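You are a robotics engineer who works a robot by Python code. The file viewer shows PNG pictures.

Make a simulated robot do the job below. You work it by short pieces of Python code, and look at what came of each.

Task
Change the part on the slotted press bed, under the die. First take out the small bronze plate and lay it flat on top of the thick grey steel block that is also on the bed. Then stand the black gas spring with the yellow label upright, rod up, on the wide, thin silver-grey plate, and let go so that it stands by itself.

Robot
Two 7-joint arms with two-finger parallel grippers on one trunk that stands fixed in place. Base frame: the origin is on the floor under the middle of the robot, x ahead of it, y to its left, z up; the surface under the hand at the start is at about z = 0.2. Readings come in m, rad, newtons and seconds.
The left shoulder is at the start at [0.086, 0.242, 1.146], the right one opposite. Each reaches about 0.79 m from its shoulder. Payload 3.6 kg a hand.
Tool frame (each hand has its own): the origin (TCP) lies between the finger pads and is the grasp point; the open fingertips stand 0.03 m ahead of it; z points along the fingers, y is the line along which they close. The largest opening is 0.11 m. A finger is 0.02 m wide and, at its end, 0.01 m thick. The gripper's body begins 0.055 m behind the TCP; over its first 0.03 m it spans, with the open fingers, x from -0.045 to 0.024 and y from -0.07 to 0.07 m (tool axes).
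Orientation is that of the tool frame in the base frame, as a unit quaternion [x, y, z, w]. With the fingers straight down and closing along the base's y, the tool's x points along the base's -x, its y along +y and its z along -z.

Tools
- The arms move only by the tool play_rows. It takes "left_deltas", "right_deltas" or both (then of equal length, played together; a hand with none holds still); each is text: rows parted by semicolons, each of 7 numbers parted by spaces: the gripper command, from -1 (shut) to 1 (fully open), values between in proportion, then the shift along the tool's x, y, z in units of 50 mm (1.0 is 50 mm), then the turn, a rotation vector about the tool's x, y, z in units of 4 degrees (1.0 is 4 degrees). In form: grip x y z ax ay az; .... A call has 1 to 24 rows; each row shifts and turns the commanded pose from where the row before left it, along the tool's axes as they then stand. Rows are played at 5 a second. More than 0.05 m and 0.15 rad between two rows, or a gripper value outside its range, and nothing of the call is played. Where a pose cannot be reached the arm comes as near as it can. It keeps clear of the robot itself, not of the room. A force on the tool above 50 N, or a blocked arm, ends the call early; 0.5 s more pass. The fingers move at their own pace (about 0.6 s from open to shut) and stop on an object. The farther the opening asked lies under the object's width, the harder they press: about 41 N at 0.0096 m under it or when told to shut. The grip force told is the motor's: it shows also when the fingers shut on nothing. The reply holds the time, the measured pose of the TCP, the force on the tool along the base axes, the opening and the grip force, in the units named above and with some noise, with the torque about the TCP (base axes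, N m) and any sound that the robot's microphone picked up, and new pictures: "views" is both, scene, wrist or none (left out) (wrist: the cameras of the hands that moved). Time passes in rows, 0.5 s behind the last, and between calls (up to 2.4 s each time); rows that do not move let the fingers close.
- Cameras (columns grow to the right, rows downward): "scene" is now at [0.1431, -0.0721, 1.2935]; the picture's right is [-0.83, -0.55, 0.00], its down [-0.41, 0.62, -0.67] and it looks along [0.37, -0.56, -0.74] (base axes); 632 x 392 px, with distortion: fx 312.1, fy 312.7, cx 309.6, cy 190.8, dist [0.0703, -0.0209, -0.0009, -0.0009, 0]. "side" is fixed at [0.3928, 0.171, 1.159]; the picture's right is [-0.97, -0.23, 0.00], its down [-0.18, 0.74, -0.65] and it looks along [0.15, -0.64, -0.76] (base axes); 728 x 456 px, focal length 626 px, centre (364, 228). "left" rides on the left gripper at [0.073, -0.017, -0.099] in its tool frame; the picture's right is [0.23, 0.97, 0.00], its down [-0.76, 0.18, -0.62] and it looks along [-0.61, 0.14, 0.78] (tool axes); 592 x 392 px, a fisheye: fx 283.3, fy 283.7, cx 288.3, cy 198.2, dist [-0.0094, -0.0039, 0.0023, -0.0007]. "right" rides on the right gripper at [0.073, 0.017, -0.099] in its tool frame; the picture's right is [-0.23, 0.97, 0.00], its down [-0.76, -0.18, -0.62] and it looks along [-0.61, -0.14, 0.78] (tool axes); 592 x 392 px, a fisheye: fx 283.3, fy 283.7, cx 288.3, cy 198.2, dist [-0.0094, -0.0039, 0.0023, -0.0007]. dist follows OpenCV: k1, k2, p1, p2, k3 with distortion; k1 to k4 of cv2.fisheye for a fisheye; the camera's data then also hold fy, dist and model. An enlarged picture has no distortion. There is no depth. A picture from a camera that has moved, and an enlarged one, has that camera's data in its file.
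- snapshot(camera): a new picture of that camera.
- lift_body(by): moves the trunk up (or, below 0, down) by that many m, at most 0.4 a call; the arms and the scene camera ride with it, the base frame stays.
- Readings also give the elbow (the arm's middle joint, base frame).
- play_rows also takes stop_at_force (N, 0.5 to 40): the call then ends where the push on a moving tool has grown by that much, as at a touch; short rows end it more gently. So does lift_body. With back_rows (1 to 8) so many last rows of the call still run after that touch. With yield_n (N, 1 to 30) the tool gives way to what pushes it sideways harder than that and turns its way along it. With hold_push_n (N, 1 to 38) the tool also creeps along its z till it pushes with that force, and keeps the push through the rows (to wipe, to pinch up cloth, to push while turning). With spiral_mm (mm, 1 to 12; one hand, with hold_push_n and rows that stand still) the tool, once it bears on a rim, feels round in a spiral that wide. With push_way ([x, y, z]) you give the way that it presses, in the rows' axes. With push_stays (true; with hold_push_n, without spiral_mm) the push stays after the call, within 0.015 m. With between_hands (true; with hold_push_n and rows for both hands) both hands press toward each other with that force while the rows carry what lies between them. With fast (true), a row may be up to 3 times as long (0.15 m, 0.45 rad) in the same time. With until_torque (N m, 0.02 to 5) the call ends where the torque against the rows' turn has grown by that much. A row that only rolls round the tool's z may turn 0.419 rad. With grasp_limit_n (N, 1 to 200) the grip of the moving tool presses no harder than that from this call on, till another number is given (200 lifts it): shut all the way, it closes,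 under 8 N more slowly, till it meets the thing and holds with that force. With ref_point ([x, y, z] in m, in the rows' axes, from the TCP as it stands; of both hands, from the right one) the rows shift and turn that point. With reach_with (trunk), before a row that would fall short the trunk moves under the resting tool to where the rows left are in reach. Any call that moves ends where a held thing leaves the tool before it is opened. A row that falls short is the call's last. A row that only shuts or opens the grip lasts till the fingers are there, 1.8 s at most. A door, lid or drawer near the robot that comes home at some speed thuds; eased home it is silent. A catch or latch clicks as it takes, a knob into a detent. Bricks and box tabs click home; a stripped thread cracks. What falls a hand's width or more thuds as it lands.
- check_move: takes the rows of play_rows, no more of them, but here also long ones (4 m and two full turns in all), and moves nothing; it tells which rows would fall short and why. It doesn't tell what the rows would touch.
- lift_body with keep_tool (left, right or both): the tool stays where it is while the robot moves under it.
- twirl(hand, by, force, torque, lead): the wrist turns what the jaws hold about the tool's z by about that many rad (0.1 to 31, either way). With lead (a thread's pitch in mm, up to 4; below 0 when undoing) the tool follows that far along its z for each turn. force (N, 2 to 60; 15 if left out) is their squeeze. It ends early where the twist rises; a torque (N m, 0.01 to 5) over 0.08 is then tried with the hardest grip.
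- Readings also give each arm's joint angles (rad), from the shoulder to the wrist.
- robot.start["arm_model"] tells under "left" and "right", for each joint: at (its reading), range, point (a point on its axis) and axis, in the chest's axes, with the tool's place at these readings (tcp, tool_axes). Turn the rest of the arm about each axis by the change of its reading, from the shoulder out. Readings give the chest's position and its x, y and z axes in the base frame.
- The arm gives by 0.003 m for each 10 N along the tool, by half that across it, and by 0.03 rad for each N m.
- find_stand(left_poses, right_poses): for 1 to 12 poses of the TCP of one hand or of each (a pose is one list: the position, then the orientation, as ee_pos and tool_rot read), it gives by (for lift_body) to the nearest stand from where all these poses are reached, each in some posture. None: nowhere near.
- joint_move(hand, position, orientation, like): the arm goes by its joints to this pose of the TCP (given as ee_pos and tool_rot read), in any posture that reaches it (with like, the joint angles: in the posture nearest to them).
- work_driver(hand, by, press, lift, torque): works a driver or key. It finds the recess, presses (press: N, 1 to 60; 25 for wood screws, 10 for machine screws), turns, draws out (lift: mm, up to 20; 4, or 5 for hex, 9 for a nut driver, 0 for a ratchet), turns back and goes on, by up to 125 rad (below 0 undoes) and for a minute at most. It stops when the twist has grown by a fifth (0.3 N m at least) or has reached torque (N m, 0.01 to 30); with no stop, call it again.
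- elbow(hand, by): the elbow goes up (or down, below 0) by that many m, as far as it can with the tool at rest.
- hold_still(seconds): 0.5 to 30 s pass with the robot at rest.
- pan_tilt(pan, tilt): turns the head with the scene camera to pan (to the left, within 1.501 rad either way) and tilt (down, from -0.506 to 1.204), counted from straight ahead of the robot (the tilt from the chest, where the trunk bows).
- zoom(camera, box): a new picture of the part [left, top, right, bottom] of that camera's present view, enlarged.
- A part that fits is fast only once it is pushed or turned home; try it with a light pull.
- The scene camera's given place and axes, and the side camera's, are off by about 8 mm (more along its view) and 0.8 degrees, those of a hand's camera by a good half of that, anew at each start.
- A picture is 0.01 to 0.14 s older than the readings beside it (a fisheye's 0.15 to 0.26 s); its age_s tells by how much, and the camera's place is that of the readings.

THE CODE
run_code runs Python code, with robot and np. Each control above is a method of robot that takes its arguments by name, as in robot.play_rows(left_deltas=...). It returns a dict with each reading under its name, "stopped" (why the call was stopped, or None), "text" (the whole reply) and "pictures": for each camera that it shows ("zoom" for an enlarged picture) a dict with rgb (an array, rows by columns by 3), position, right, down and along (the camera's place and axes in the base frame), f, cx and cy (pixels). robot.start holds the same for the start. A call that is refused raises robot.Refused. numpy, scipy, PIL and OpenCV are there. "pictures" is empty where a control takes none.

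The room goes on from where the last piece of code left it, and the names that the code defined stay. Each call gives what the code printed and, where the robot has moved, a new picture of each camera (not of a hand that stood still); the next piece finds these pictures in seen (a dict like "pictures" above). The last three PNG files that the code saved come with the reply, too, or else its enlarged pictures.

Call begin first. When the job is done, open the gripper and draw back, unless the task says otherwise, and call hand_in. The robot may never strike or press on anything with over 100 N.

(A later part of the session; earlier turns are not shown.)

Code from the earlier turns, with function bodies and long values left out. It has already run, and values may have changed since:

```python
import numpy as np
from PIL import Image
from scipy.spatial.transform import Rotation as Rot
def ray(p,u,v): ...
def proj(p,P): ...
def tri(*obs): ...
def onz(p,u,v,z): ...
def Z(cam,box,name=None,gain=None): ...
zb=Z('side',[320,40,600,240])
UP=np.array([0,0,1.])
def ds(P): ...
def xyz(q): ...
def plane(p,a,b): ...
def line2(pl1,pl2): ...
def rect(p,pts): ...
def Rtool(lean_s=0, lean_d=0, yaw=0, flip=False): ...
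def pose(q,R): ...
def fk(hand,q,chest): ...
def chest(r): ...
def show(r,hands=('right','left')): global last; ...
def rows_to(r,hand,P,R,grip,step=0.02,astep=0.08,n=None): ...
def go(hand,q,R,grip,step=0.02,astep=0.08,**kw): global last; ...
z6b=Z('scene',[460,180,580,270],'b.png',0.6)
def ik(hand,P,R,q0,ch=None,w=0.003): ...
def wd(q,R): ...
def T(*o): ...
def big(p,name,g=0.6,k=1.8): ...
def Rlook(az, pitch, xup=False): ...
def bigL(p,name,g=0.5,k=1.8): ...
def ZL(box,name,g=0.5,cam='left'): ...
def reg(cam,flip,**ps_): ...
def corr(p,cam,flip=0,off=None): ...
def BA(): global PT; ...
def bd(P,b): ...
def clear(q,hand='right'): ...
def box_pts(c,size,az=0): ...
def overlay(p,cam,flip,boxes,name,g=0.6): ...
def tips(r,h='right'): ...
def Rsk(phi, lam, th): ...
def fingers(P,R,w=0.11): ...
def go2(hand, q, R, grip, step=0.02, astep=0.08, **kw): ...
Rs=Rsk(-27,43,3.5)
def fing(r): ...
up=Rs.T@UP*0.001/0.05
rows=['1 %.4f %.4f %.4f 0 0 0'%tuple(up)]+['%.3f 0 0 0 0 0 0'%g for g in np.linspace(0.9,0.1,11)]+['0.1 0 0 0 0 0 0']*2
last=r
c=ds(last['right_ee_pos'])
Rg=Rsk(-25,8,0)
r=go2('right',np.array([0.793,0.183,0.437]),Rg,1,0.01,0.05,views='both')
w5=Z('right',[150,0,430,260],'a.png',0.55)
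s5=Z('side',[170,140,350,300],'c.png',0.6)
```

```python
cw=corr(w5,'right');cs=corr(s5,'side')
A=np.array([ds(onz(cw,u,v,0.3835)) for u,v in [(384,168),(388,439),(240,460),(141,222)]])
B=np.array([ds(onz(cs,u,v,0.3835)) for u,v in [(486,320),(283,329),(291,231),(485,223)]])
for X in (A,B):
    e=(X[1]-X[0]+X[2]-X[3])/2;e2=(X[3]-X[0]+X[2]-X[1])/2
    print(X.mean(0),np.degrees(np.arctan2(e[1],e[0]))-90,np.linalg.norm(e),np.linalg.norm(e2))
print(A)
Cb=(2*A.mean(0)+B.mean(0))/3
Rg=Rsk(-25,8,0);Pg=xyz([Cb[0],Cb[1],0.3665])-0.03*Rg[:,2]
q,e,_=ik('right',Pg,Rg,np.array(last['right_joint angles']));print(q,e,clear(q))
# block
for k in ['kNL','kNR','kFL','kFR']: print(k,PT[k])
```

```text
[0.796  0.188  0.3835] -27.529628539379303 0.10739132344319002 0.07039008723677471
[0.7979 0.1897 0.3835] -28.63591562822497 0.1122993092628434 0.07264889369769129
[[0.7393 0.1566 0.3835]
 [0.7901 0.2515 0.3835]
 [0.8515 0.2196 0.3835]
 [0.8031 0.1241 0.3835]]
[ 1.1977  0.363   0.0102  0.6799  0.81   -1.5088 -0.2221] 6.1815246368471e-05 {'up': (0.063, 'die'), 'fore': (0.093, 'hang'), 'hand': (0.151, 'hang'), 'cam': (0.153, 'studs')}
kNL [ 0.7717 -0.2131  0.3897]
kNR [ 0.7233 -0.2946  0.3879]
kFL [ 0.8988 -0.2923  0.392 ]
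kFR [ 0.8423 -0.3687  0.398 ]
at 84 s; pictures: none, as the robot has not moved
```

```python
Rg=Rsk(-28,7,0);Pg=xyz([0.797,0.1895,0.3655])-0.03*Rg[:,2]
r=go2('right',ds(Pg)+[0,0,0.028],Rg,1,0.005,0.03)
r=go('right',ds(Pg)+[0,0,-0.002],Rg,1,0.002,stop_at_force=4,views='both')
n,f=fing(last);print('near low',n[n[:,2].argmin()],'far low',f[f[:,2].argmin()])
l6=ZL([250,0,400,140],'b.png')
```

```text
t 84.6 stopped None chest [0.1842, -0.0007, 0.8904] pitch 30.9 [-0.002, 0.761]
right tcp dsz [0.7942 0.185  0.422 ] F [-0.4, -0.4, 0.2] w 0.11 0.0 q [1.173, 0.36, 0.044, 0.817, 0.833, -1.67, -0.079]
   sh [ 0.3134 -0.0291  0.8805] el [0.5307 0.031  0.6629] wr [0.7831 0.1636 0.6131] fkerr [-0.001  -0.0004  0.0024]
t 88.0 stopped None chest [0.1842, -0.0006, 0.8904] pitch 30.9 [-0.002, 0.761]
right tcp dsz [0.7966 0.1863 0.3934] F [0.3, 0.2, 0.1] w 0.11 0.1 q [1.239, 0.354, -0.003, 0.604, 0.777, -1.48, -0.176]
   sh [ 0.3134 -0.029   0.8805] el [0.5389 0.0436 0.6755] wr [0.7847 0.1656 0.5833] fkerr [-0.0016  0.0006  0.0012]
near low [0.745  0.2068 0.3626] far low [0.8507 0.15   0.3622]
at 88 s; pictures: scene, right, side, b.png
```

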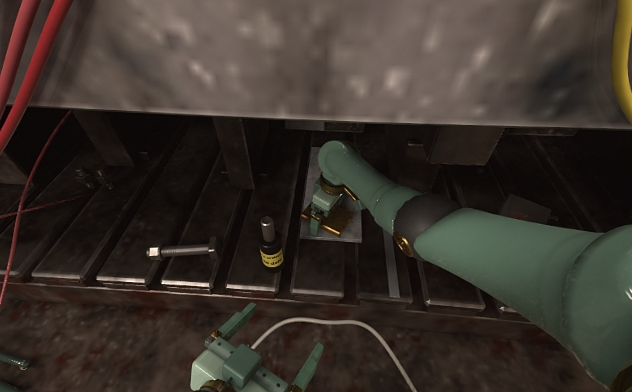

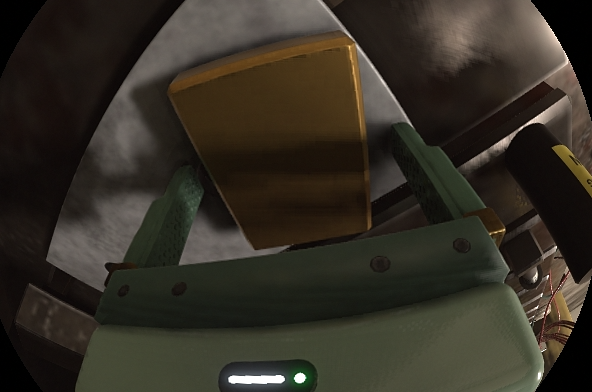

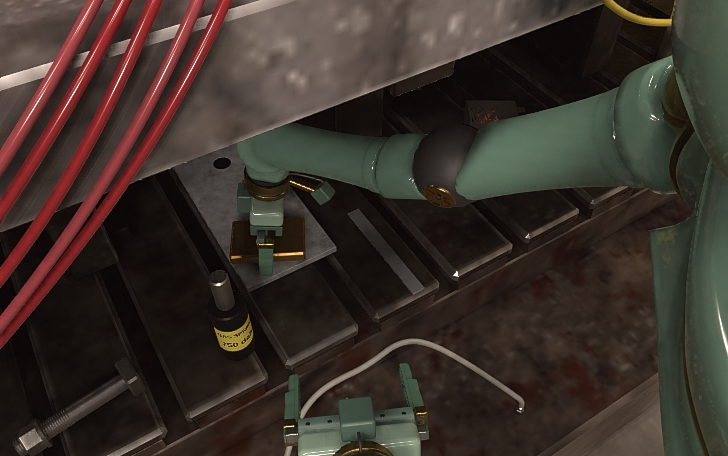

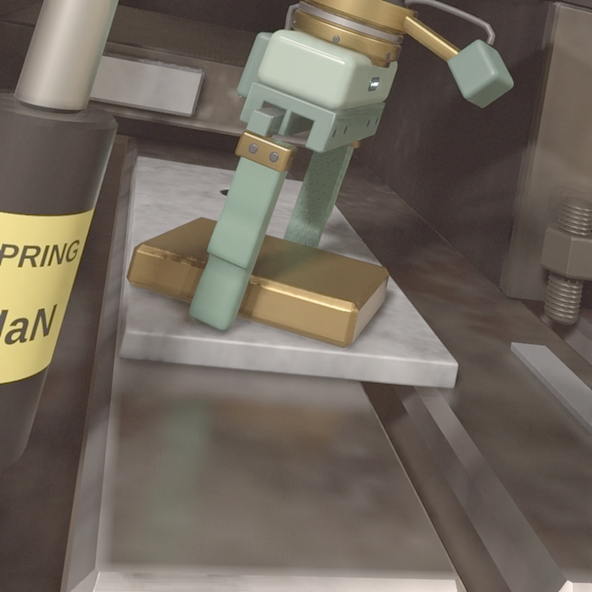

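```python
r=robot.play_rows(right_deltas=';'.join('%.2f 0 0 0 0 0 0'%g for g in [0.8,0.6,0.45,0.3,0,-1,-1]),grasp_limit_n=200);show(r,('right',))
G0=dict(r);wg0=Z('right',[140,10,420,270])
c=ds(last['right_ee_pos'])
r=go('right',c+[0,0,0.018],None,-1,0.003)
r=robot.hold_still(seconds=1.0);show(r,('right',));print(r['right_torque'],np.round(Rot.from_quat(r['right_tool_rot']).inv().apply(r['right_torque']),3))
wg1=Z('right',[140,10,420,270]);Image.fromarray((255*(np.hstack([wg0['rgb'],wg1['rgb']])/255.)**0.55).astype(np.uint8)).save('a.png')
l6=ZL([250,0,400,140],'b.png')
```

```text
t 90.2 stopped None chest [0.1842, -0.0007, 0.8904] pitch 30.9 [-0.002, 0.761]
right tcp dsz [0.7958 0.1874 0.3942] F [0.8, -2.0, 0.3] w 0.0798 40.4 q [1.227, 0.354, -0.002, 0.63, 0.777, -1.487, -0.171]
   sh [ 0.3134 -0.0291  0.8805] el [0.5372 0.0418 0.673 ] wr [0.7834 0.1658 0.5846] fkerr [-0.0014 -0.0006  0.0018]
t 92.0 stopped None chest [0.1871, -0.0016, 0.8887] pitch 31.0 [-0.002, 0.761]
right tcp dsz [0.7966 0.1889 0.4125] F [-0.3, -0.5, -16.7] w 0.0798 40.3 q [1.196, 0.356, 0.03, 0.745, 0.81, -1.606, -0.108]
   sh [ 0.3161 -0.0277  0.8786] el [0.5357 0.0372 0.6647] wr [0.7863 0.1669 0.6   ] fkerr [-0.0013 -0.0011 -0.0011]
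t 93.0 stopped None chest [0.1872, -0.0016, 0.8887] pitch 31.0 [-0.002, 0.761]
right tcp dsz [0.7964 0.189  0.412 ] F [-0.2, 0.4, -15.5] w 0.0798 40.2 q [1.196, 0.356, 0.028, 0.745, 0.81, -1.604, -0.108]
   sh [ 0.3162 -0.0276  0.8786] el [0.5357 0.0373 0.6647] wr [0.7861 0.1673 0.5998] fkerr [-0.001  -0.0009 -0.0008]
[-0.03, 0.03, 0.03] [ 0.016  0.038 -0.032]
at 93 s; pictures: scene, right, side, a.png, b.png
```

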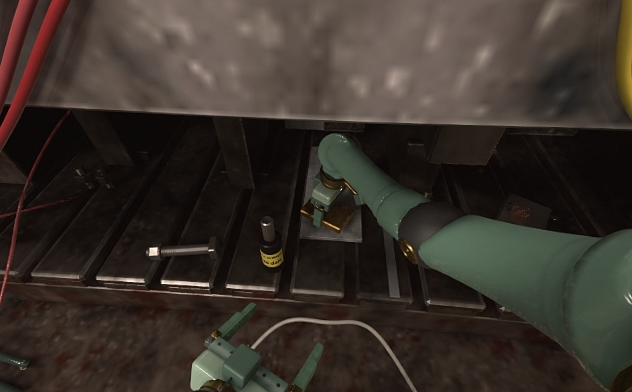

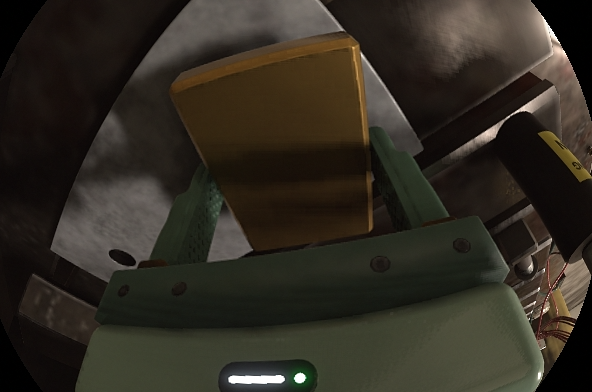

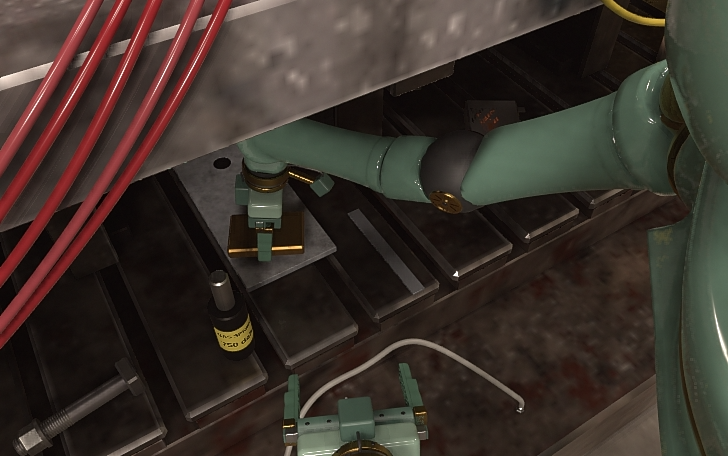

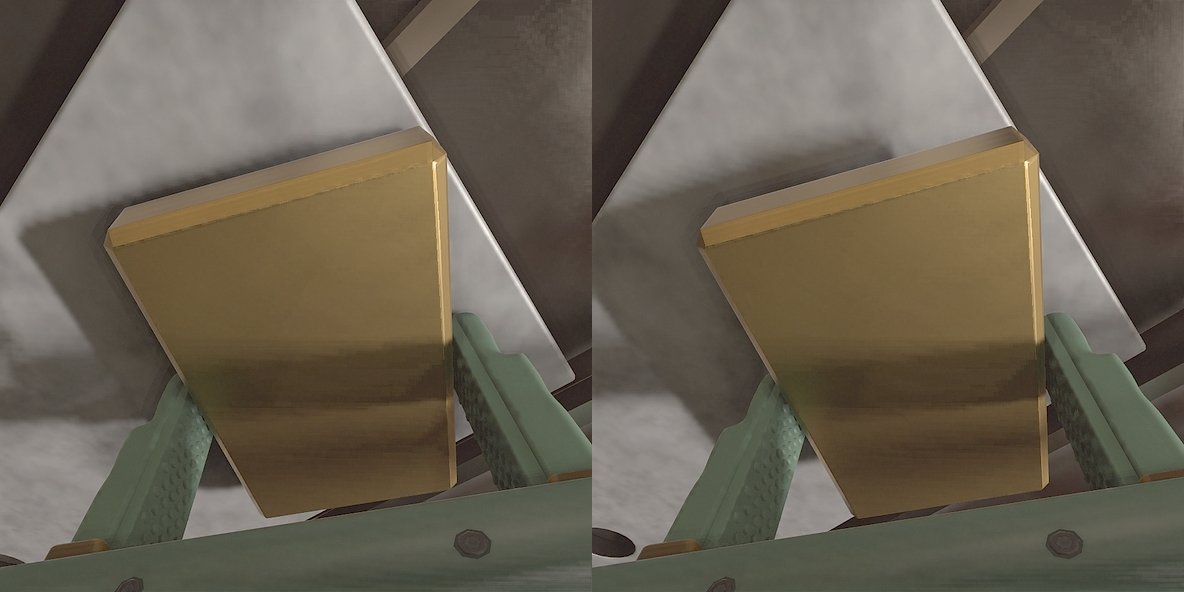

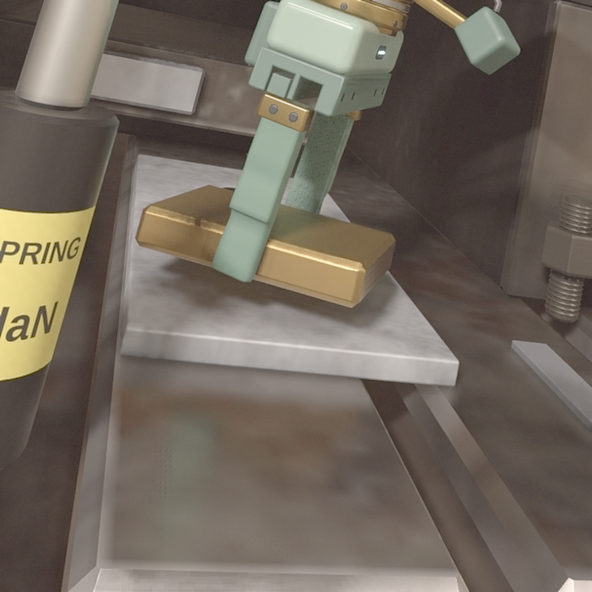

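```python
R0=Rot.from_quat(G0['right_tool_rot']).as_matrix()
def Ry(phi): return Rot.from_rotvec(UP*np.radians(phi+28)).as_matrix()@R0
WP=[([0.70,0.15,0.418],-40),([0.62,0.06,0.418],-60),([0.61,-0.10,0.425],-90),([0.645,-0.21,0.445],-115),([0.80,-0.288,0.445],-122),([0.805,-0.29,0.422],-122)]
def plan(WP,grip,step=0.011,astep=0.045,Rf=None):
    st=dict(last);rows=[]
    for q,phi in WP:
        R=(Rf or Ry)(phi);rows.append(rows_to(st,'right',xyz(q),R,grip,step,astep))
        st={'right_ee_pos':xyz(q),'right_tool_rot':Rot.from_matrix(R).as_quat()}
    return rows
print(robot.check_move(right_deltas=';'.join(sum(plan(WP,-1,0.04,0.14),[])))['text'])
q=np.array(last['right_joint angles'])
for p_,phi in WP:
    q,e,_=ik('right',xyz(p_),Ry(phi),q);print(p_,q.round(2),round(e,4),clear(q))
```

```text
every row is in reach
[0.7, 0.15, 0.418] [ 0.77  0.2   0.24  1.46  0.82 -1.97  0.3 ] 0.0001 {'up': (0.093, 'die'), 'fore': (0.116, 'hang'), 'hand': (0.12, 'hang'), 'cam': (0.173, 'hang')}
[0.62, 0.06, 0.418] [ 0.45  0.03  0.46  1.88  0.79 -2.08  0.53] 0.0 {'up': (0.105, 'die'), 'fore': (0.12, 'hang'), 'hand': (0.12, 'hang'), 'cam': (0.219, 'hang')}
[0.61, -0.1, 0.425] [ 0.32  0.03  0.88  1.94  0.9  -2.09  0.68] 0.0 {'up': (0.106, 'die'), 'fore': (0.127, 'hang'), 'hand': (0.127, 'hang'), 'cam': (0.225, 'hang')}
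[0.645, -0.21, 0.445] [ 0.39  0.2   1.14  1.74  0.95 -2.16  0.89] 0.0 {'up': (0.103, 'die'), 'fore': (0.139, 'hang'), 'hand': (0.139, 'hang'), 'cam': (0.186, 'hang')}
[0.8, -0.288, 0.445] [ 0.69  0.8   0.94  0.72  0.77 -1.64  0.69] 0.0002 {'up': (0.063, 'die'), 'fore': (0.143, 'hang'), 'hand': (0.185, 'hang'), 'cam': (0.176, 'hang')}
[0.805, -0.29, 0.422] [ 0.78  0.87  0.85  0.48  0.71 -1.44  0.58] 0.0001 {'up': (0.054, 'die'), 'fore': (0.138, 'hang'), 'hand': (0.189, 'hang'), 'cam': (0.184, 'studs')}
at 93 s; pictures: scene, side
```

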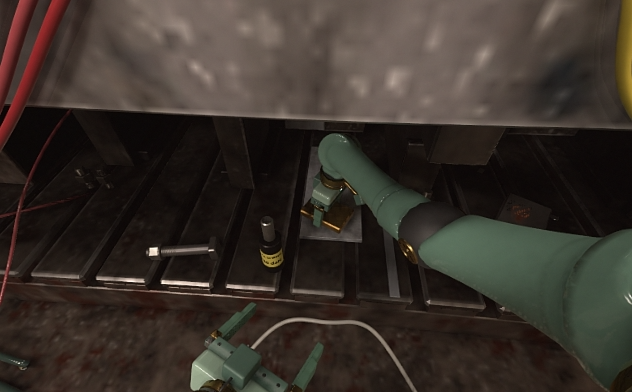

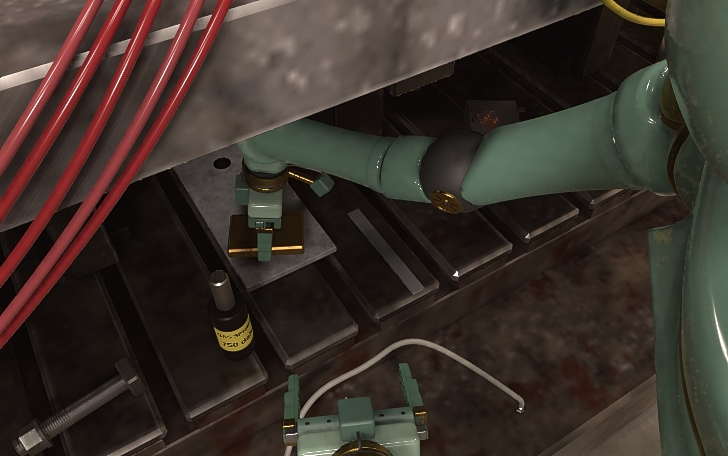

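```python
for p_,phi in WP[:4]:
    r=go('right',np.array(p_),Ry(phi),-1,0.011,0.045);print(clear(last['right_joint angles']))
    if r['stopped'] or r['right_contact_force'][2]>-12: break
w6=robot.snapshot(camera='right')['pictures']['right'];big(w6,'a.png')
r=robot.pan_tilt(pan=-1.3,tilt=0.6);last=r;h7=r['pictures']['scene'];big(h7,'b.png',0.7)
```

```text
t 95.9 stopped None chest [0.1869, -0.0015, 0.8887] pitch 31.0 [-0.002, 0.761]
right tcp dsz [0.6998 0.149  0.4174] F [-0.2, 0.1, -15.7] w 0.0798 40.8 q [0.752, 0.25, 0.187, 1.468, 0.871, -1.96, 0.349]
   sh [ 0.3159 -0.0278  0.8786] el [ 0.4386 -0.0214  0.5904] wr [0.684  0.1313 0.6062] fkerr [-0.0005 -0.0007  0.0002]
{'up': (0.092, 'die'), 'fore': (0.114, 'hang'), 'hand': (0.118, 'hang'), 'cam': (0.173, 'hang')}
t 98.6 stopped None chest [0.1869, -0.0015, 0.8884] pitch 31.0 [-0.002, 0.761]
right tcp dsz [0.6193 0.0602 0.4185] F [0.7, 0.0, -14.9] w 0.0798 40.4 q [0.412, 0.103, 0.396, 1.885, 0.848, -2.066, 0.618]
   sh [ 0.3159 -0.0278  0.8783] el [ 0.3372 -0.0674  0.5682] wr [0.5991 0.0498 0.6062] fkerr [ 0.0008 -0.0007 -0.0008]
{'up': (0.104, 'die'), 'fore': (0.121, 'hang'), 'hand': (0.121, 'hang'), 'cam': (0.22, 'hang')}
t 102.0 stopped None chest [0.1866, -0.0018, 0.8885] pitch 31.0 [-0.002, 0.761]
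right tcp dsz [ 0.6103 -0.1023  0.4229] F [0.5, -0.8, -15.1] w 0.0798 40.1 q [0.236, 0.096, 0.806, 1.944, 0.965, -2.046, 0.763]
   sh [ 0.3159 -0.0282  0.8783] el [ 0.2999 -0.1157  0.5779] wr [ 0.587  -0.1013  0.6122] fkerr [0.0005 0.0006 0.0007]
{'up': (0.106, 'die'), 'fore': (0.128, 'hang'), 'hand': (0.128, 'hang'), 'cam': (0.226, 'hang')}
t 104.6 stopped None chest [0.1853, -0.0018, 0.889] pitch 31.0 [-0.002, 0.761]
right tcp dsz [ 0.6445 -0.2092  0.447 ] F [-0.9, 0.7, -15.9] w 0.0798 40.1 q [0.302, 0.239, 1.066, 1.759, 1.031, -2.133, 0.986]
   sh [ 0.3149 -0.0291  0.8788] el [ 0.3446 -0.1385  0.5866] wr [ 0.6237 -0.1979  0.6353] fkerr [-0.0005  0.0007 -0.0004]
{'up': (0.104, 'die'), 'fore': (0.137, 'hang'), 'hand': (0.137, 'hang'), 'cam': (0.184, 'hang')}
at 106 s; pictures: scene, right, side, a.png, b.png
```

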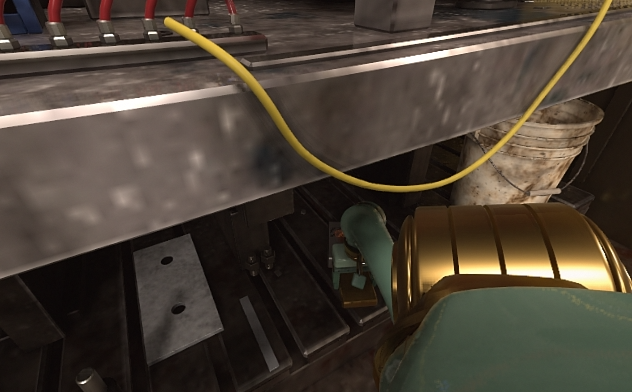

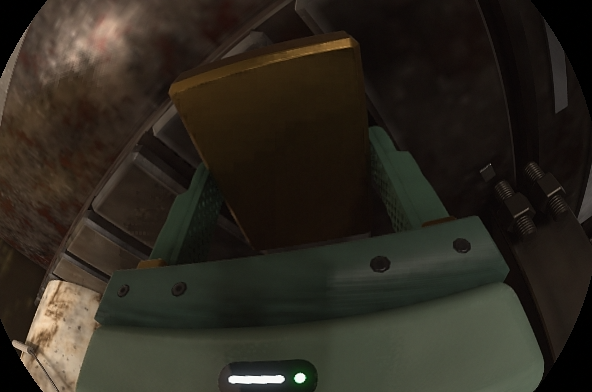

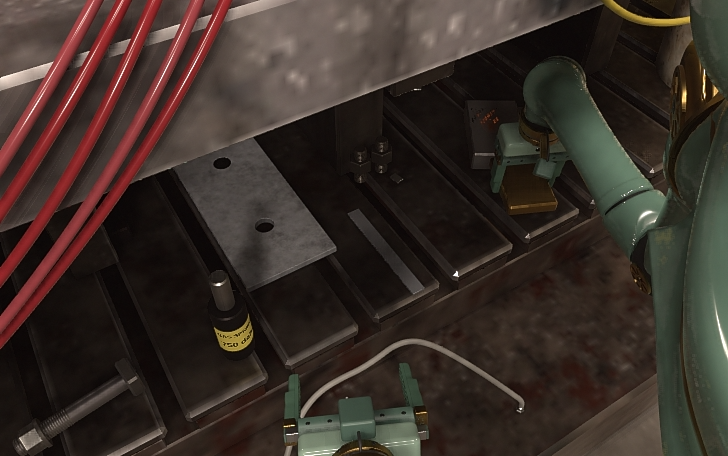

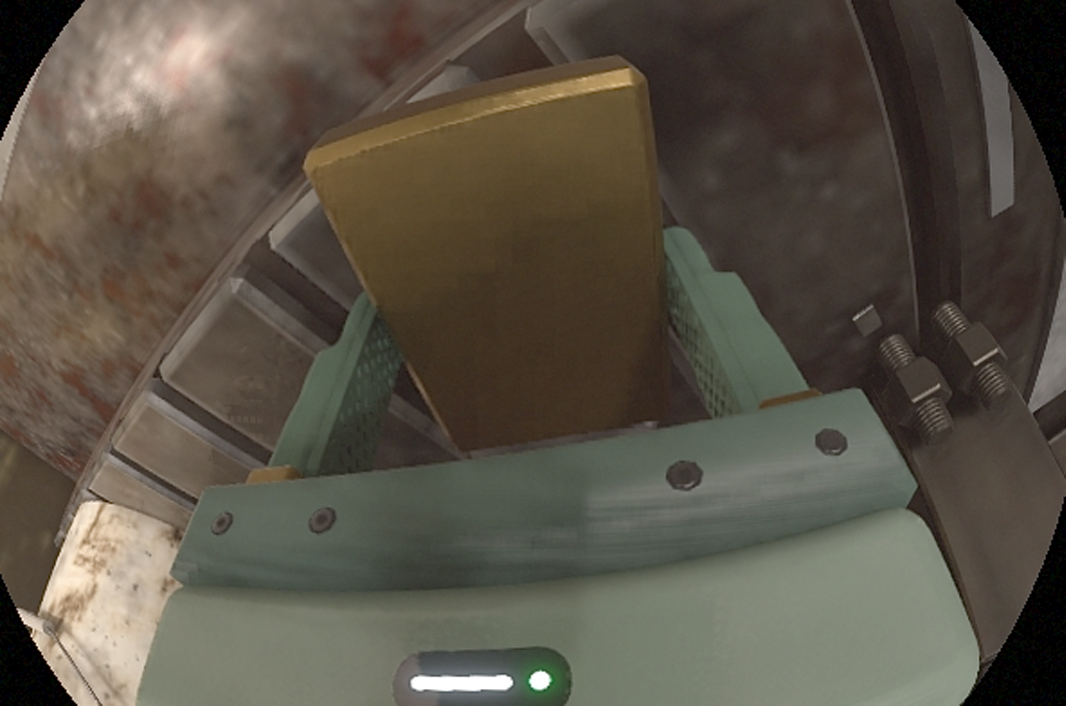

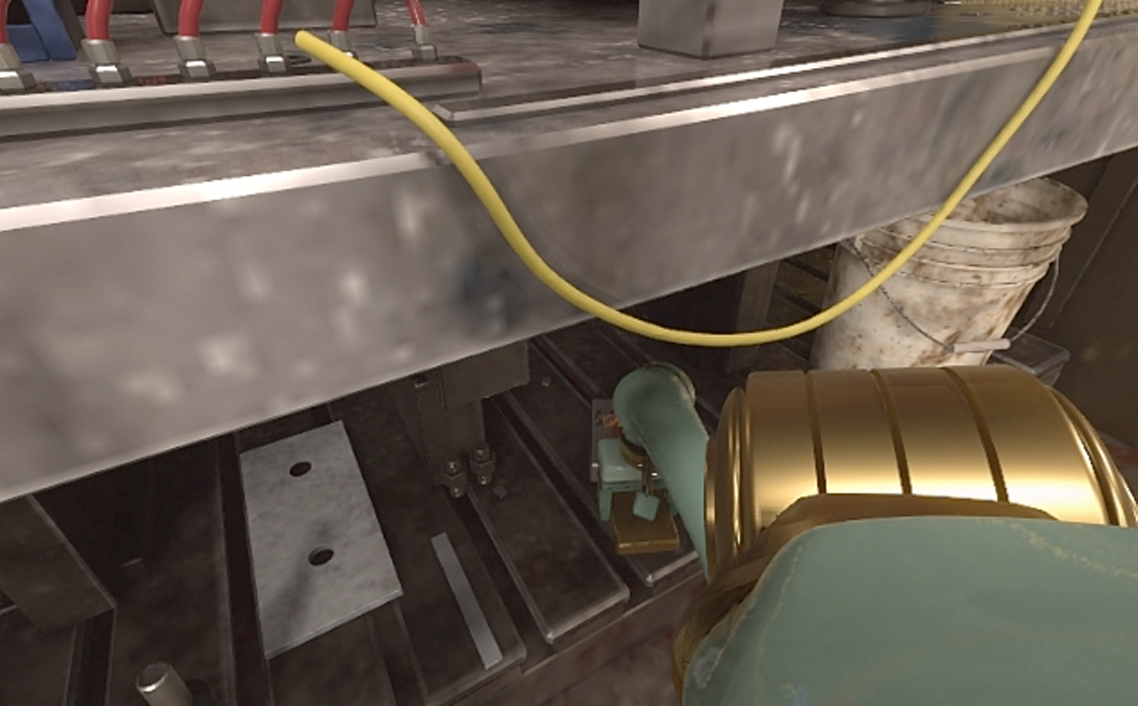

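```python
czb=corr(zb,'side');cz6=corr(z6b,'scene')
K=np.array([ds(onz(czb,u,v,0.392)) for u,v in [(398,257),(515,258),(490,139),(380,139)]]);print(K,K.mean(0))
K2=np.array([ds(onz(cz6,u,v,0.392)) for u,v in [(206,215),(388,299),(447,127),(277,58)]]);print(K2,K2.mean(0))
for X in (K,K2):
    e=(X[3]-X[0]+X[2]-X[1])/2;print(np.degrees(np.arctan2(e[1],e[0])),np.linalg.norm(e),np.linalg.norm(X[1]-X[0]))
sdn=corr(seen['side'],'side');ch7=corr(h7,'scene')
for uv in [(625,13),(650,22),(680,21)]:
    best=min(((tri((sdn,*uv),(ch7,u,v))) for u,v in [(300,150),(310,159),(320,166),(335,174),(350,180),(365,185),(380,187),(400,189),(420,187),(440,183),(460,175)]),key=lambda t:t[1][0]);print(ds(best[0]),best[1])
r=go('right',np.array([0.73,-0.245,0.445]),Ry(-122),-1,0.008,0.04);print(clear(last['right_joint angles']))
l7=ZL([60,0,260,200],'a.png')
```

```text
[[ 0.772  -0.2128  0.392 ]
 [ 0.7222 -0.2906  0.392 ]
 [ 0.8487 -0.3737  0.392 ]
 [ 0.8987 -0.2934  0.392 ]] [ 0.8104 -0.2926  0.392 ]
[[ 0.7709 -0.2123  0.392 ]
 [ 0.721  -0.2908  0.392 ]
 [ 0.8478 -0.3733  0.392 ]
 [ 0.8985 -0.2934  0.392 ]] [ 0.8096 -0.2925  0.392 ]
-32.87802902383683 0.15071605246895664 0.09240239355616993
-32.73972623843076 0.15126670330802108 0.0930452212341704
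[ 0.4503 -0.0361  0.8796] [0.0009, 0.0009]
[ 0.4625 -0.0961  0.8466] [0.0005, 0.0005]
[ 0.5113 -0.2314  0.781 ] [0.0001, 0.0001]
t 108.7 stopped None chest [0.1854, -0.0019, 0.889] pitch 31.0 [-0.002, 0.761]
right tcp dsz [ 0.7304 -0.2438  0.4435] F [-0.3, -0.2, -15.4] w 0.0798 40.8 q [0.452, 0.508, 1.019, 1.333, 0.932, -1.963, 0.974]
   sh [ 0.3151 -0.0291  0.8787] el [ 0.432  -0.1569  0.6177] wr [ 0.7114 -0.2311  0.6336] fkerr [-0.0009 -0.0007  0.0015]
{'up': (0.091, 'die'), 'fore': (0.135, 'hang'), 'hand': (0.14, 'hang'), 'cam': (0.149, 'hang')}
at 109 s; pictures: scene, right, side, a.png
```

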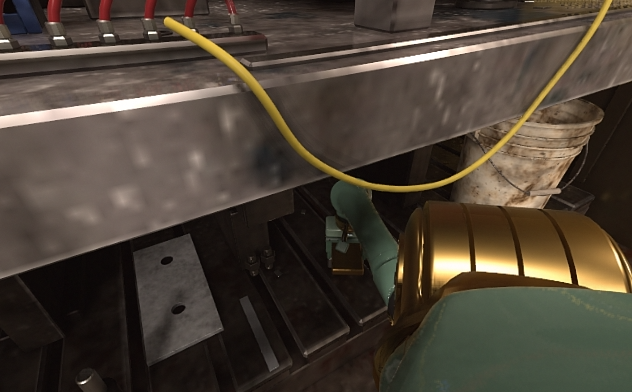

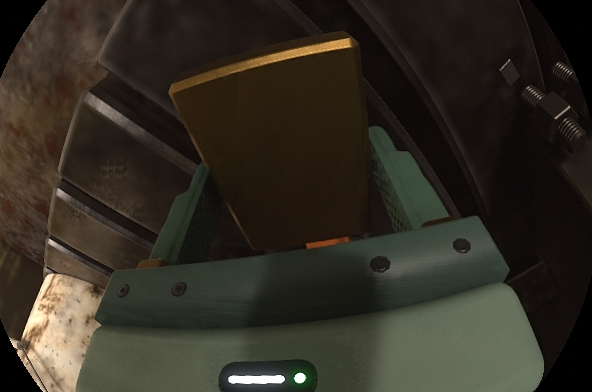

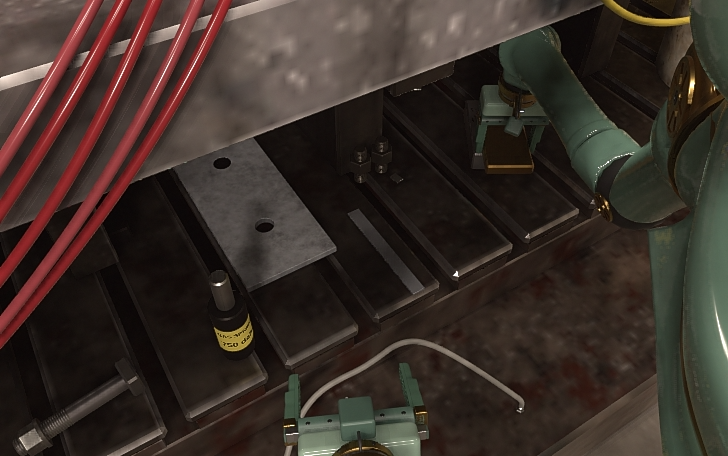

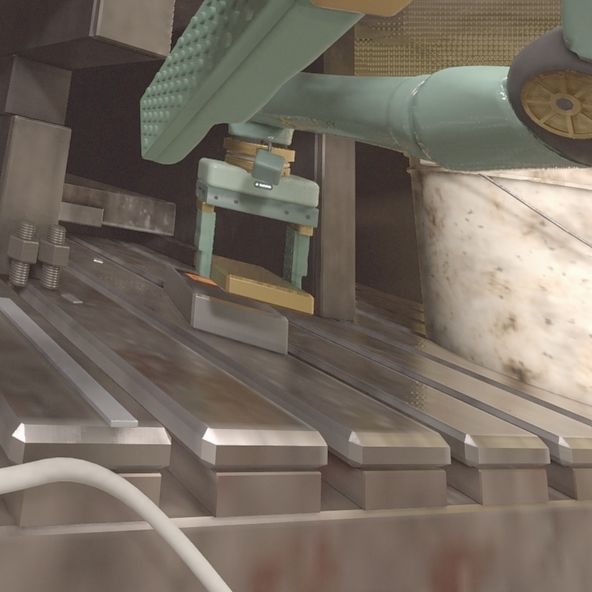

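```python
Rp=Ry(-122.8)
r=go('right',np.array([0.8035,-0.2885,0.438]),Rp,-1,0.006,0.04,views='both');print(clear(last['right_joint angles']))
def plate_now(r):
    R=Rot.from_quat(r['right_tool_rot']).as_matrix();P=np.array(r['right_ee_pos'])
    loc=(box_pts([0.7966,0.1885,0.3732],[0.079,0.117,0.02],-28)-np.array(G0['right_ee_pos']))@R0
    return P+loc@R.T
pn=plate_now(last);print(ds(pn[:4]),ds(pn.mean(0)))
l7=ZL([140,50,230,140],'a.png');s7=Z('side',[440,70,560,190],'b.png',0.55)
```

```text
t 112.2 stopped None chest [0.1855, -0.002, 0.889] pitch 31.0 [-0.002, 0.761]
right tcp dsz [ 0.8033 -0.2903  0.4386] F [-0.3, -0.8, -15.0] w 0.0798 40.7 q [0.674, 0.843, 0.85, 0.66, 0.84, -1.581, 0.702]
   sh [ 0.3152 -0.0291  0.8787] el [ 0.5216 -0.1724  0.6914] wr [ 0.7836 -0.2778  0.628 ] fkerr [-0.0004  0.0004  0.0008]
{'up': (0.06, 'die'), 'fore': (0.146, 'hang'), 'hand': (0.187, 'hang'), 'cam': (0.179, 'hang')}
[[ 0.7764 -0.2263  0.4078]
 [ 0.7338 -0.2928  0.4076]
 [ 0.8323 -0.356   0.4074]
 [ 0.8749 -0.2894  0.4076]] [ 0.8043 -0.2912  0.4176]
at 112 s; pictures: scene, right, side, a.png, b.png
```

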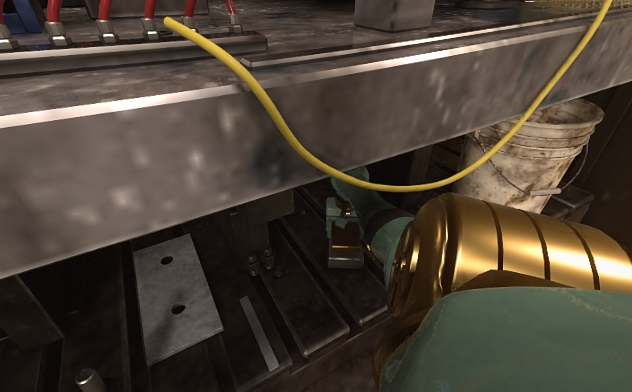

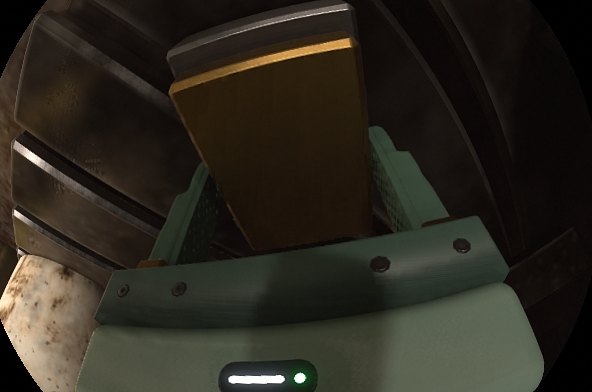

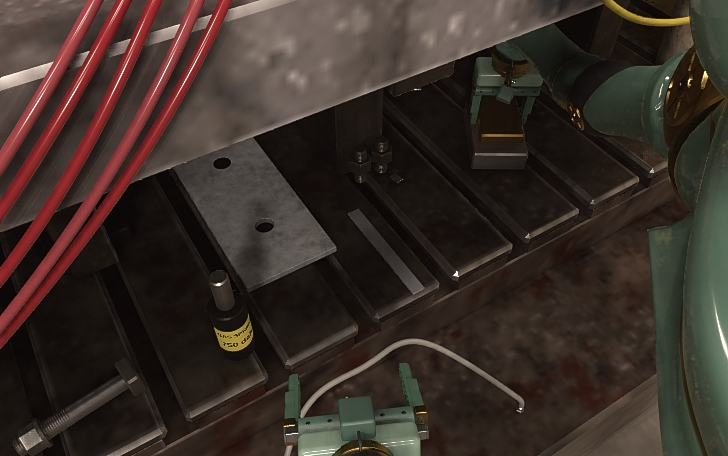

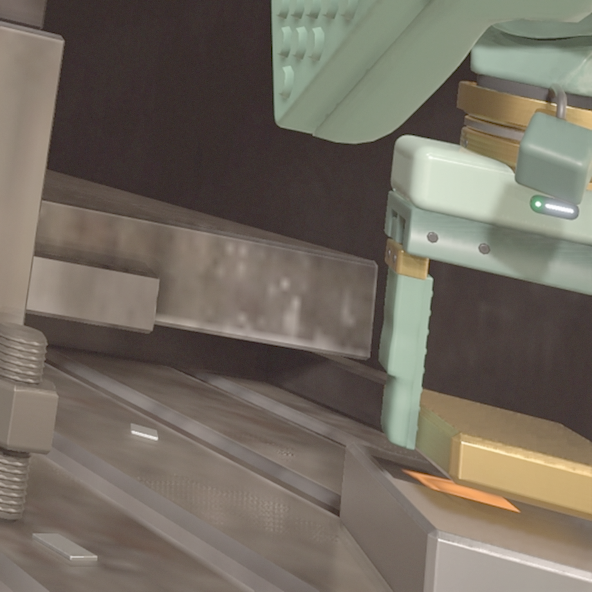

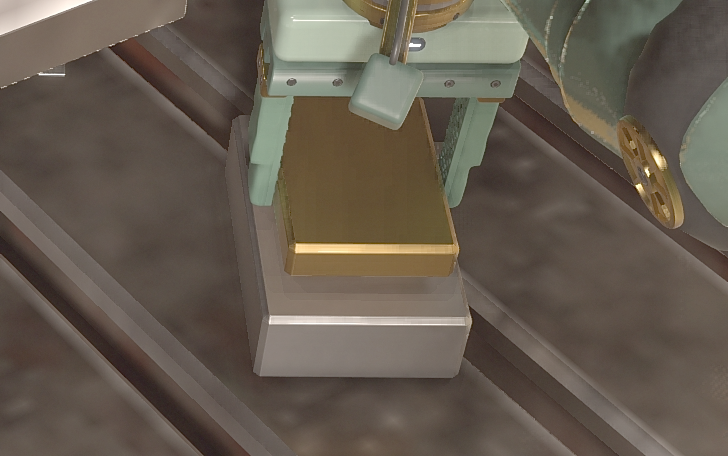

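```python
r=go('right',np.array([0.8045,-0.289,0.418]),None,-1,0.0015,stop_at_force=11)
r=robot.hold_still(seconds=0.6);show(r,('right',));print(r['right_torque']);print(ds(plate_now(last)[:4]))
l7=ZL([110,30,200,120],'a.png');s7=Z('side',[440,70,560,190],'b.png',0.55)
```

```text
t 115.4 stopped None chest [0.1852, -0.0003, 0.8891] pitch 30.9 [-0.002, 0.761]
right tcp dsz [ 0.8013 -0.2888  0.4216] F [-0.7, 0.9, -4.3] w 0.0798 40.5 q [0.73, 0.867, 0.794, 0.524, 0.805, -1.463, 0.637]
   sh [ 0.3138 -0.0281  0.8791] el [ 0.5306 -0.1667  0.7002] wr [ 0.7837 -0.2757  0.6116] fkerr [ 0.0015 -0.0008  0.0014]
t 116.0 stopped None chest [0.1853, -0.0003, 0.889] pitch 30.9 [-0.002, 0.761]
right tcp dsz [ 0.8013 -0.2888  0.4217] F [-1.6, -2.0, -3.4] w 0.0798 39.9 q [0.726, 0.866, 0.796, 0.529, 0.805, -1.464, 0.639]
   sh [ 0.3139 -0.028   0.879 ] el [ 0.53   -0.167   0.6996] wr [ 0.7834 -0.276   0.6117] fkerr [ 0.0009 -0.0012  0.0014]
[-0.18, -0.02, 0.13]
[[ 0.7744 -0.2248  0.3908]
 [ 0.7318 -0.2913  0.3907]
 [ 0.8303 -0.3545  0.3906]
 [ 0.8729 -0.2879  0.3907]]
at 116 s; pictures: scene, right, side, a.png, b.png
```

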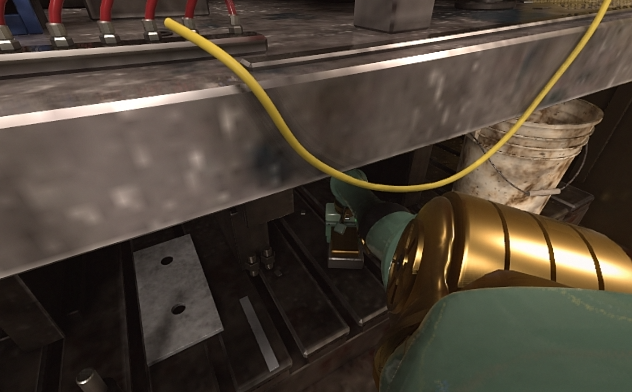

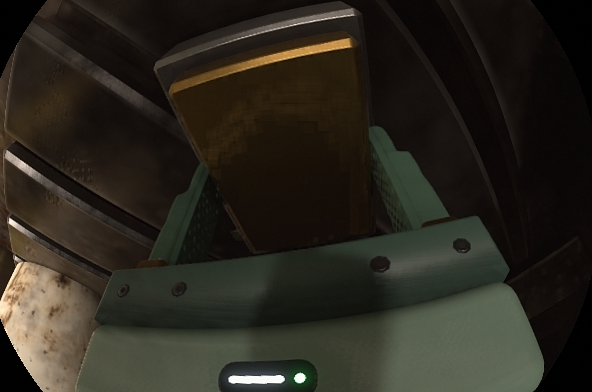

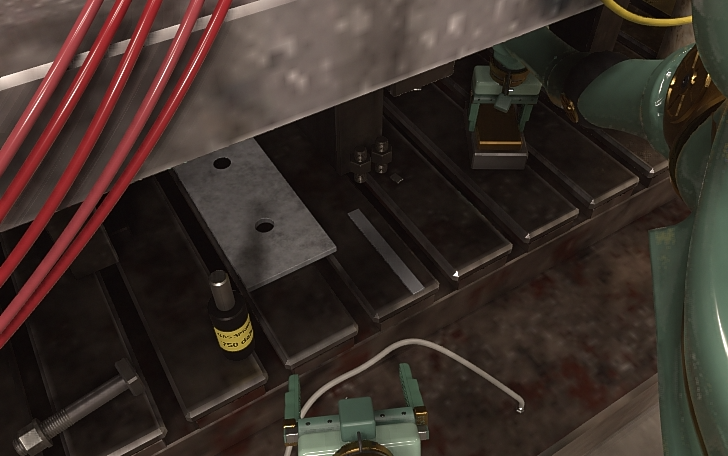

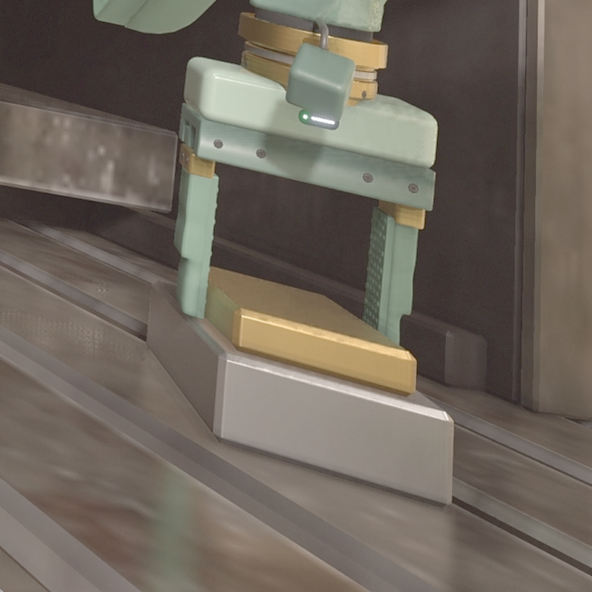

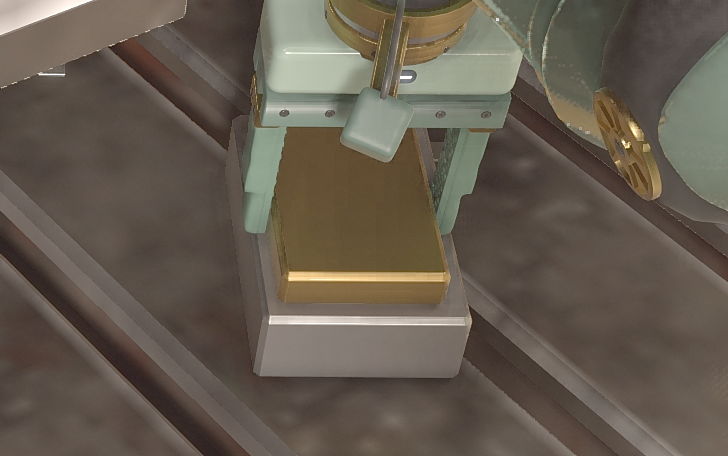

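```python
r=robot.play_rows(right_deltas=';'.join('%.2f 0 0 0 0 0 0'%g for g in [0.3,0.45,0.6,0.8,1,1]));show(r,('right',))
c=ds(last['right_ee_pos'])
r=go('right',c+[-0.004,0.002,0.04],None,1,0.005)
r=go('right',np.array([0.70,-0.225,0.465]),None,1,0.012,views='both');print(clear(last['right_joint angles']))
w7=r['pictures']['right']
l7=ZL([110,30,200,120],'a.png');s7=Z('side',[440,70,560,190],'b.png',0.55)
```

```text
t 118.5 stopped None chest [0.1851, 0.0001, 0.889] pitch 30.9 [-0.002, 0.761]
right tcp dsz [ 0.8009 -0.2867  0.4211] F [0.0, -0.5, -1.0] w 0.1099 0.1 q [0.703, 0.85, 0.808, 0.571, 0.813, -1.487, 0.658]
   sh [ 0.3135 -0.0279  0.8791] el [ 0.525  -0.1675  0.6948] wr [ 0.781  -0.2743  0.6118] fkerr [-0.001  -0.0001  0.0021]
t 120.7 stopped None chest [0.1851, 0.0001, 0.889] pitch 30.9 [-0.002, 0.761]
right tcp dsz [ 0.8    -0.2861  0.4591] F [0.8, 0.1, -0.3] w 0.1099 0.1 q [0.634, 0.813, 0.897, 0.796, 0.871, -1.703, 0.777]
   sh [ 0.3135 -0.0279  0.8791] el [ 0.5109 -0.1732  0.6839] wr [ 0.78   -0.2732  0.6474] fkerr [-0.0007  0.0001 -0.0002]
t 123.2 stopped None chest [0.1851, 0.0001, 0.889] pitch 30.9 [-0.002, 0.761]
right tcp dsz [ 0.6994 -0.2234  0.464 ] F [-0.3, 0.0, 0.8] w 0.1099 0.1 q [0.433, 0.393, 1.066, 1.562, 0.993, -2.15, 1.087]
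   sh [ 0.3135 -0.0279  0.8791] el [ 0.4037 -0.1401  0.6007] wr [ 0.6796 -0.2103  0.6527] fkerr [-0.0001  0.0001  0.0002]
{'up': (0.096, 'die'), 'fore': (0.124, 'hang'), 'hand': (0.124, 'hang'), 'cam': (0.136, 'hang')}
at 123 s; pictures: scene, right, side, a.png, b.png
```

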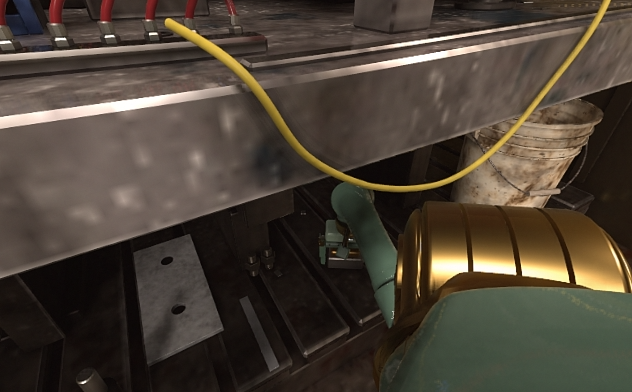

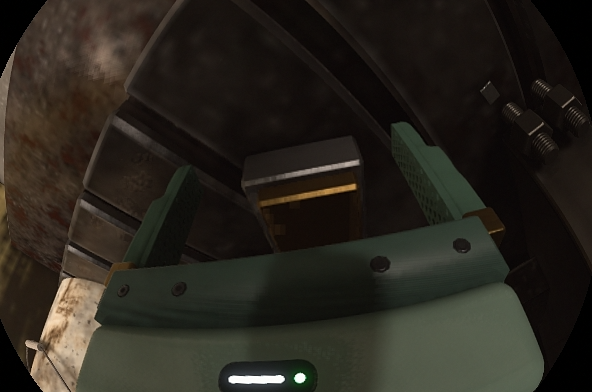

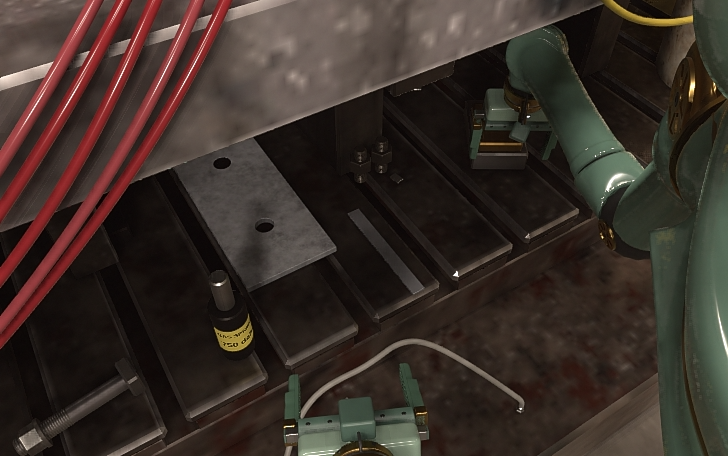

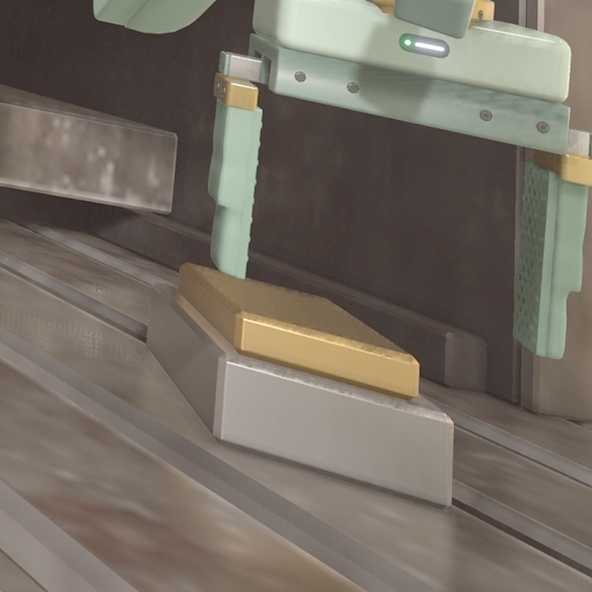

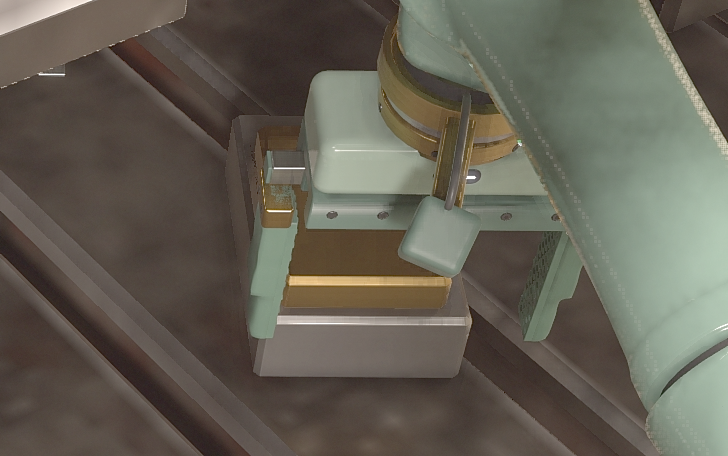

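```python
r=robot.pan_tilt(pan=-0.7,tilt=0.8);last=r
rows=rows_to(last,'left',xyz([0.37,0.50,0.53]),Rlook(-30,26),1,0.03,0.1);print(robot.check_move(left_deltas=';'.join(rows))['text'])
r=go('left',np.array([0.37,0.50,0.53]),Rlook(-30,26),1,0.025,0.1)
r=go('right',np.array([0.60,-0.15,0.46]),Ry(-105),1,0.015,0.06);print(clear(last['right_joint angles']))
CH=chest(last)
WS=[([0.58,0.05,0.45],(25,55)),([0.575,0.20,0.445],(50,28)),([0.658,0.31,0.438],(50,25)),([0.658,0.31,0.47],(50,25)),([0.78,0.21,0.47],(42,25)),([0.90,0.177,0.47],(35,25)),([0.90,0.177,0.448],(35,25))]
q=np.array(last['right_joint angles'])
for p_,a in WS:
    q,e,_=ik('right',xyz(p_),Rlook(*a),q);pts=fk('right',q,CH)[2];print(p_,q.round(2),round(e,4),ds(pts[3]),ds(pts[5]),clear(q))
print(robot.check_move(right_deltas=';'.join(sum(plan(WS,1,0.06,0.2,lambda a:Rlook(*a)),[])))['text'])
```

```text
every row is in reach
t 127.2 stopped None chest [0.1853, 0.0002, 0.8886] pitch 31.0 [-0.002, 0.761]
left tcp dsz [0.3712 0.4995 0.5299] F [-0.5, 0.6, -0.8] w 0.1098 0.1 q [1.021, 0.684, -0.878, 1.63, 1.97, -0.799, -0.934]
   sh [-0.0283  0.3141  0.8788] el [-0.06    0.5367  0.6604] wr [0.2215 0.5849 0.6129] fkerr [-0.0005  0.0011  0.0005]
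t 129.3 stopped None chest [0.1853, 0.0002, 0.8887] pitch 31.0 [-0.002, 0.761]
right tcp dsz [ 0.6009 -0.15    0.4605] F [0.3, 0.4, 0.5] w 0.1099 0.1 q [0.253, 0.087, 0.988, 2.019, 1.086, -2.251, 0.995]
   sh [ 0.3136 -0.0277  0.8788] el [ 0.299  -0.115   0.5782] wr [ 0.5783 -0.1439  0.6489] fkerr [-0.0006 -0.0001 -0.0002]
{'up': (0.106, 'die'), 'fore': (0.141, 'hang'), 'hand': (0.14, 'hang'), 'cam': (0.209, 'hang')}
[0.58, 0.05, 0.45] [ 0.01 -0.    0.36  2.21  0.5  -1.29  0.43] 0.0001 [ 0.2246 -0.1296  0.5961] [0.4813 0.0039 0.6058] {'up': (0.106, 'die'), 'fore': (0.232, 'hang'), 'hand': (0.213, 'hang'), 'cam': (0.287, 'hang')}
[0.575, 0.2, 0.445] [ 0.1   0.17 -0.    1.93  0.32 -0.47  0.05] 0.0 [ 0.2755 -0.1387  0.5882] [0.4671 0.0715 0.5343] {'up': (0.106, 'die'), 'fore': (0.271, 'hang'), 'hand': (0.265, 'hang'), 'cam': (0.327, 'hang')}
[0.658, 0.31, 0.438] [ 0.53  0.11 -0.06  1.51  0.3  -0.42  0.02] 0.0 [ 0.3548 -0.0324  0.5682] [0.5472 0.178  0.5183] {'up': (0.104, 'die'), 'fore': (0.256, 'hang'), 'hand': (0.258, 'hang'), 'cam': (0.34, 'hang')}
[0.658, 0.31, 0.47] [ 0.52  0.1  -0.04  1.64  0.32 -0.55  0.06] 0.0 [ 0.3509 -0.0339  0.5677] [0.5473 0.178  0.5502] {'up': (0.104, 'die'), 'fore': (0.244, 'hang'), 'hand': (0.244, 'hang'), 'cam': (0.319, 'hang')}
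[0.78, 0.21, 0.47] [ 0.58  0.4   0.02  1.45  0.54 -0.44  0.07] 0.0 [ 0.4293 -0.0851  0.5933] [0.6519 0.0948 0.5503] {'up': (0.093, 'die'), 'fore': (0.131, 'hang'), 'hand': (0.131, 'hang'), 'cam': (0.208, 'studs')}
[0.9, 0.177, 0.47] [ 0.93  0.6  -0.25  0.92  0.79 -0.19 -0.02] 0.0001 [ 0.5239 -0.0595  0.6487] [0.7587 0.0783 0.5504] {'up': (0.069, 'die'), 'fore': (0.068, 'hang'), 'hand': (0.108, 'hang'), 'cam': (0.129, 'studs')}
[0.9, 0.177, 0.448] [ 1.01  0.63 -0.46  0.79  0.85 -0.04 -0.01] 0.0001 [ 0.5354 -0.0516  0.6588] [0.7588 0.0783 0.5283] {'up': (0.065, 'die'), 'fore': (0.075, 'hang'), 'hand': (0.128, 'hang'), 'cam': (0.128, 'studs')}
every row is in reach
at 129 s; pictures: scene, right, left, side
```

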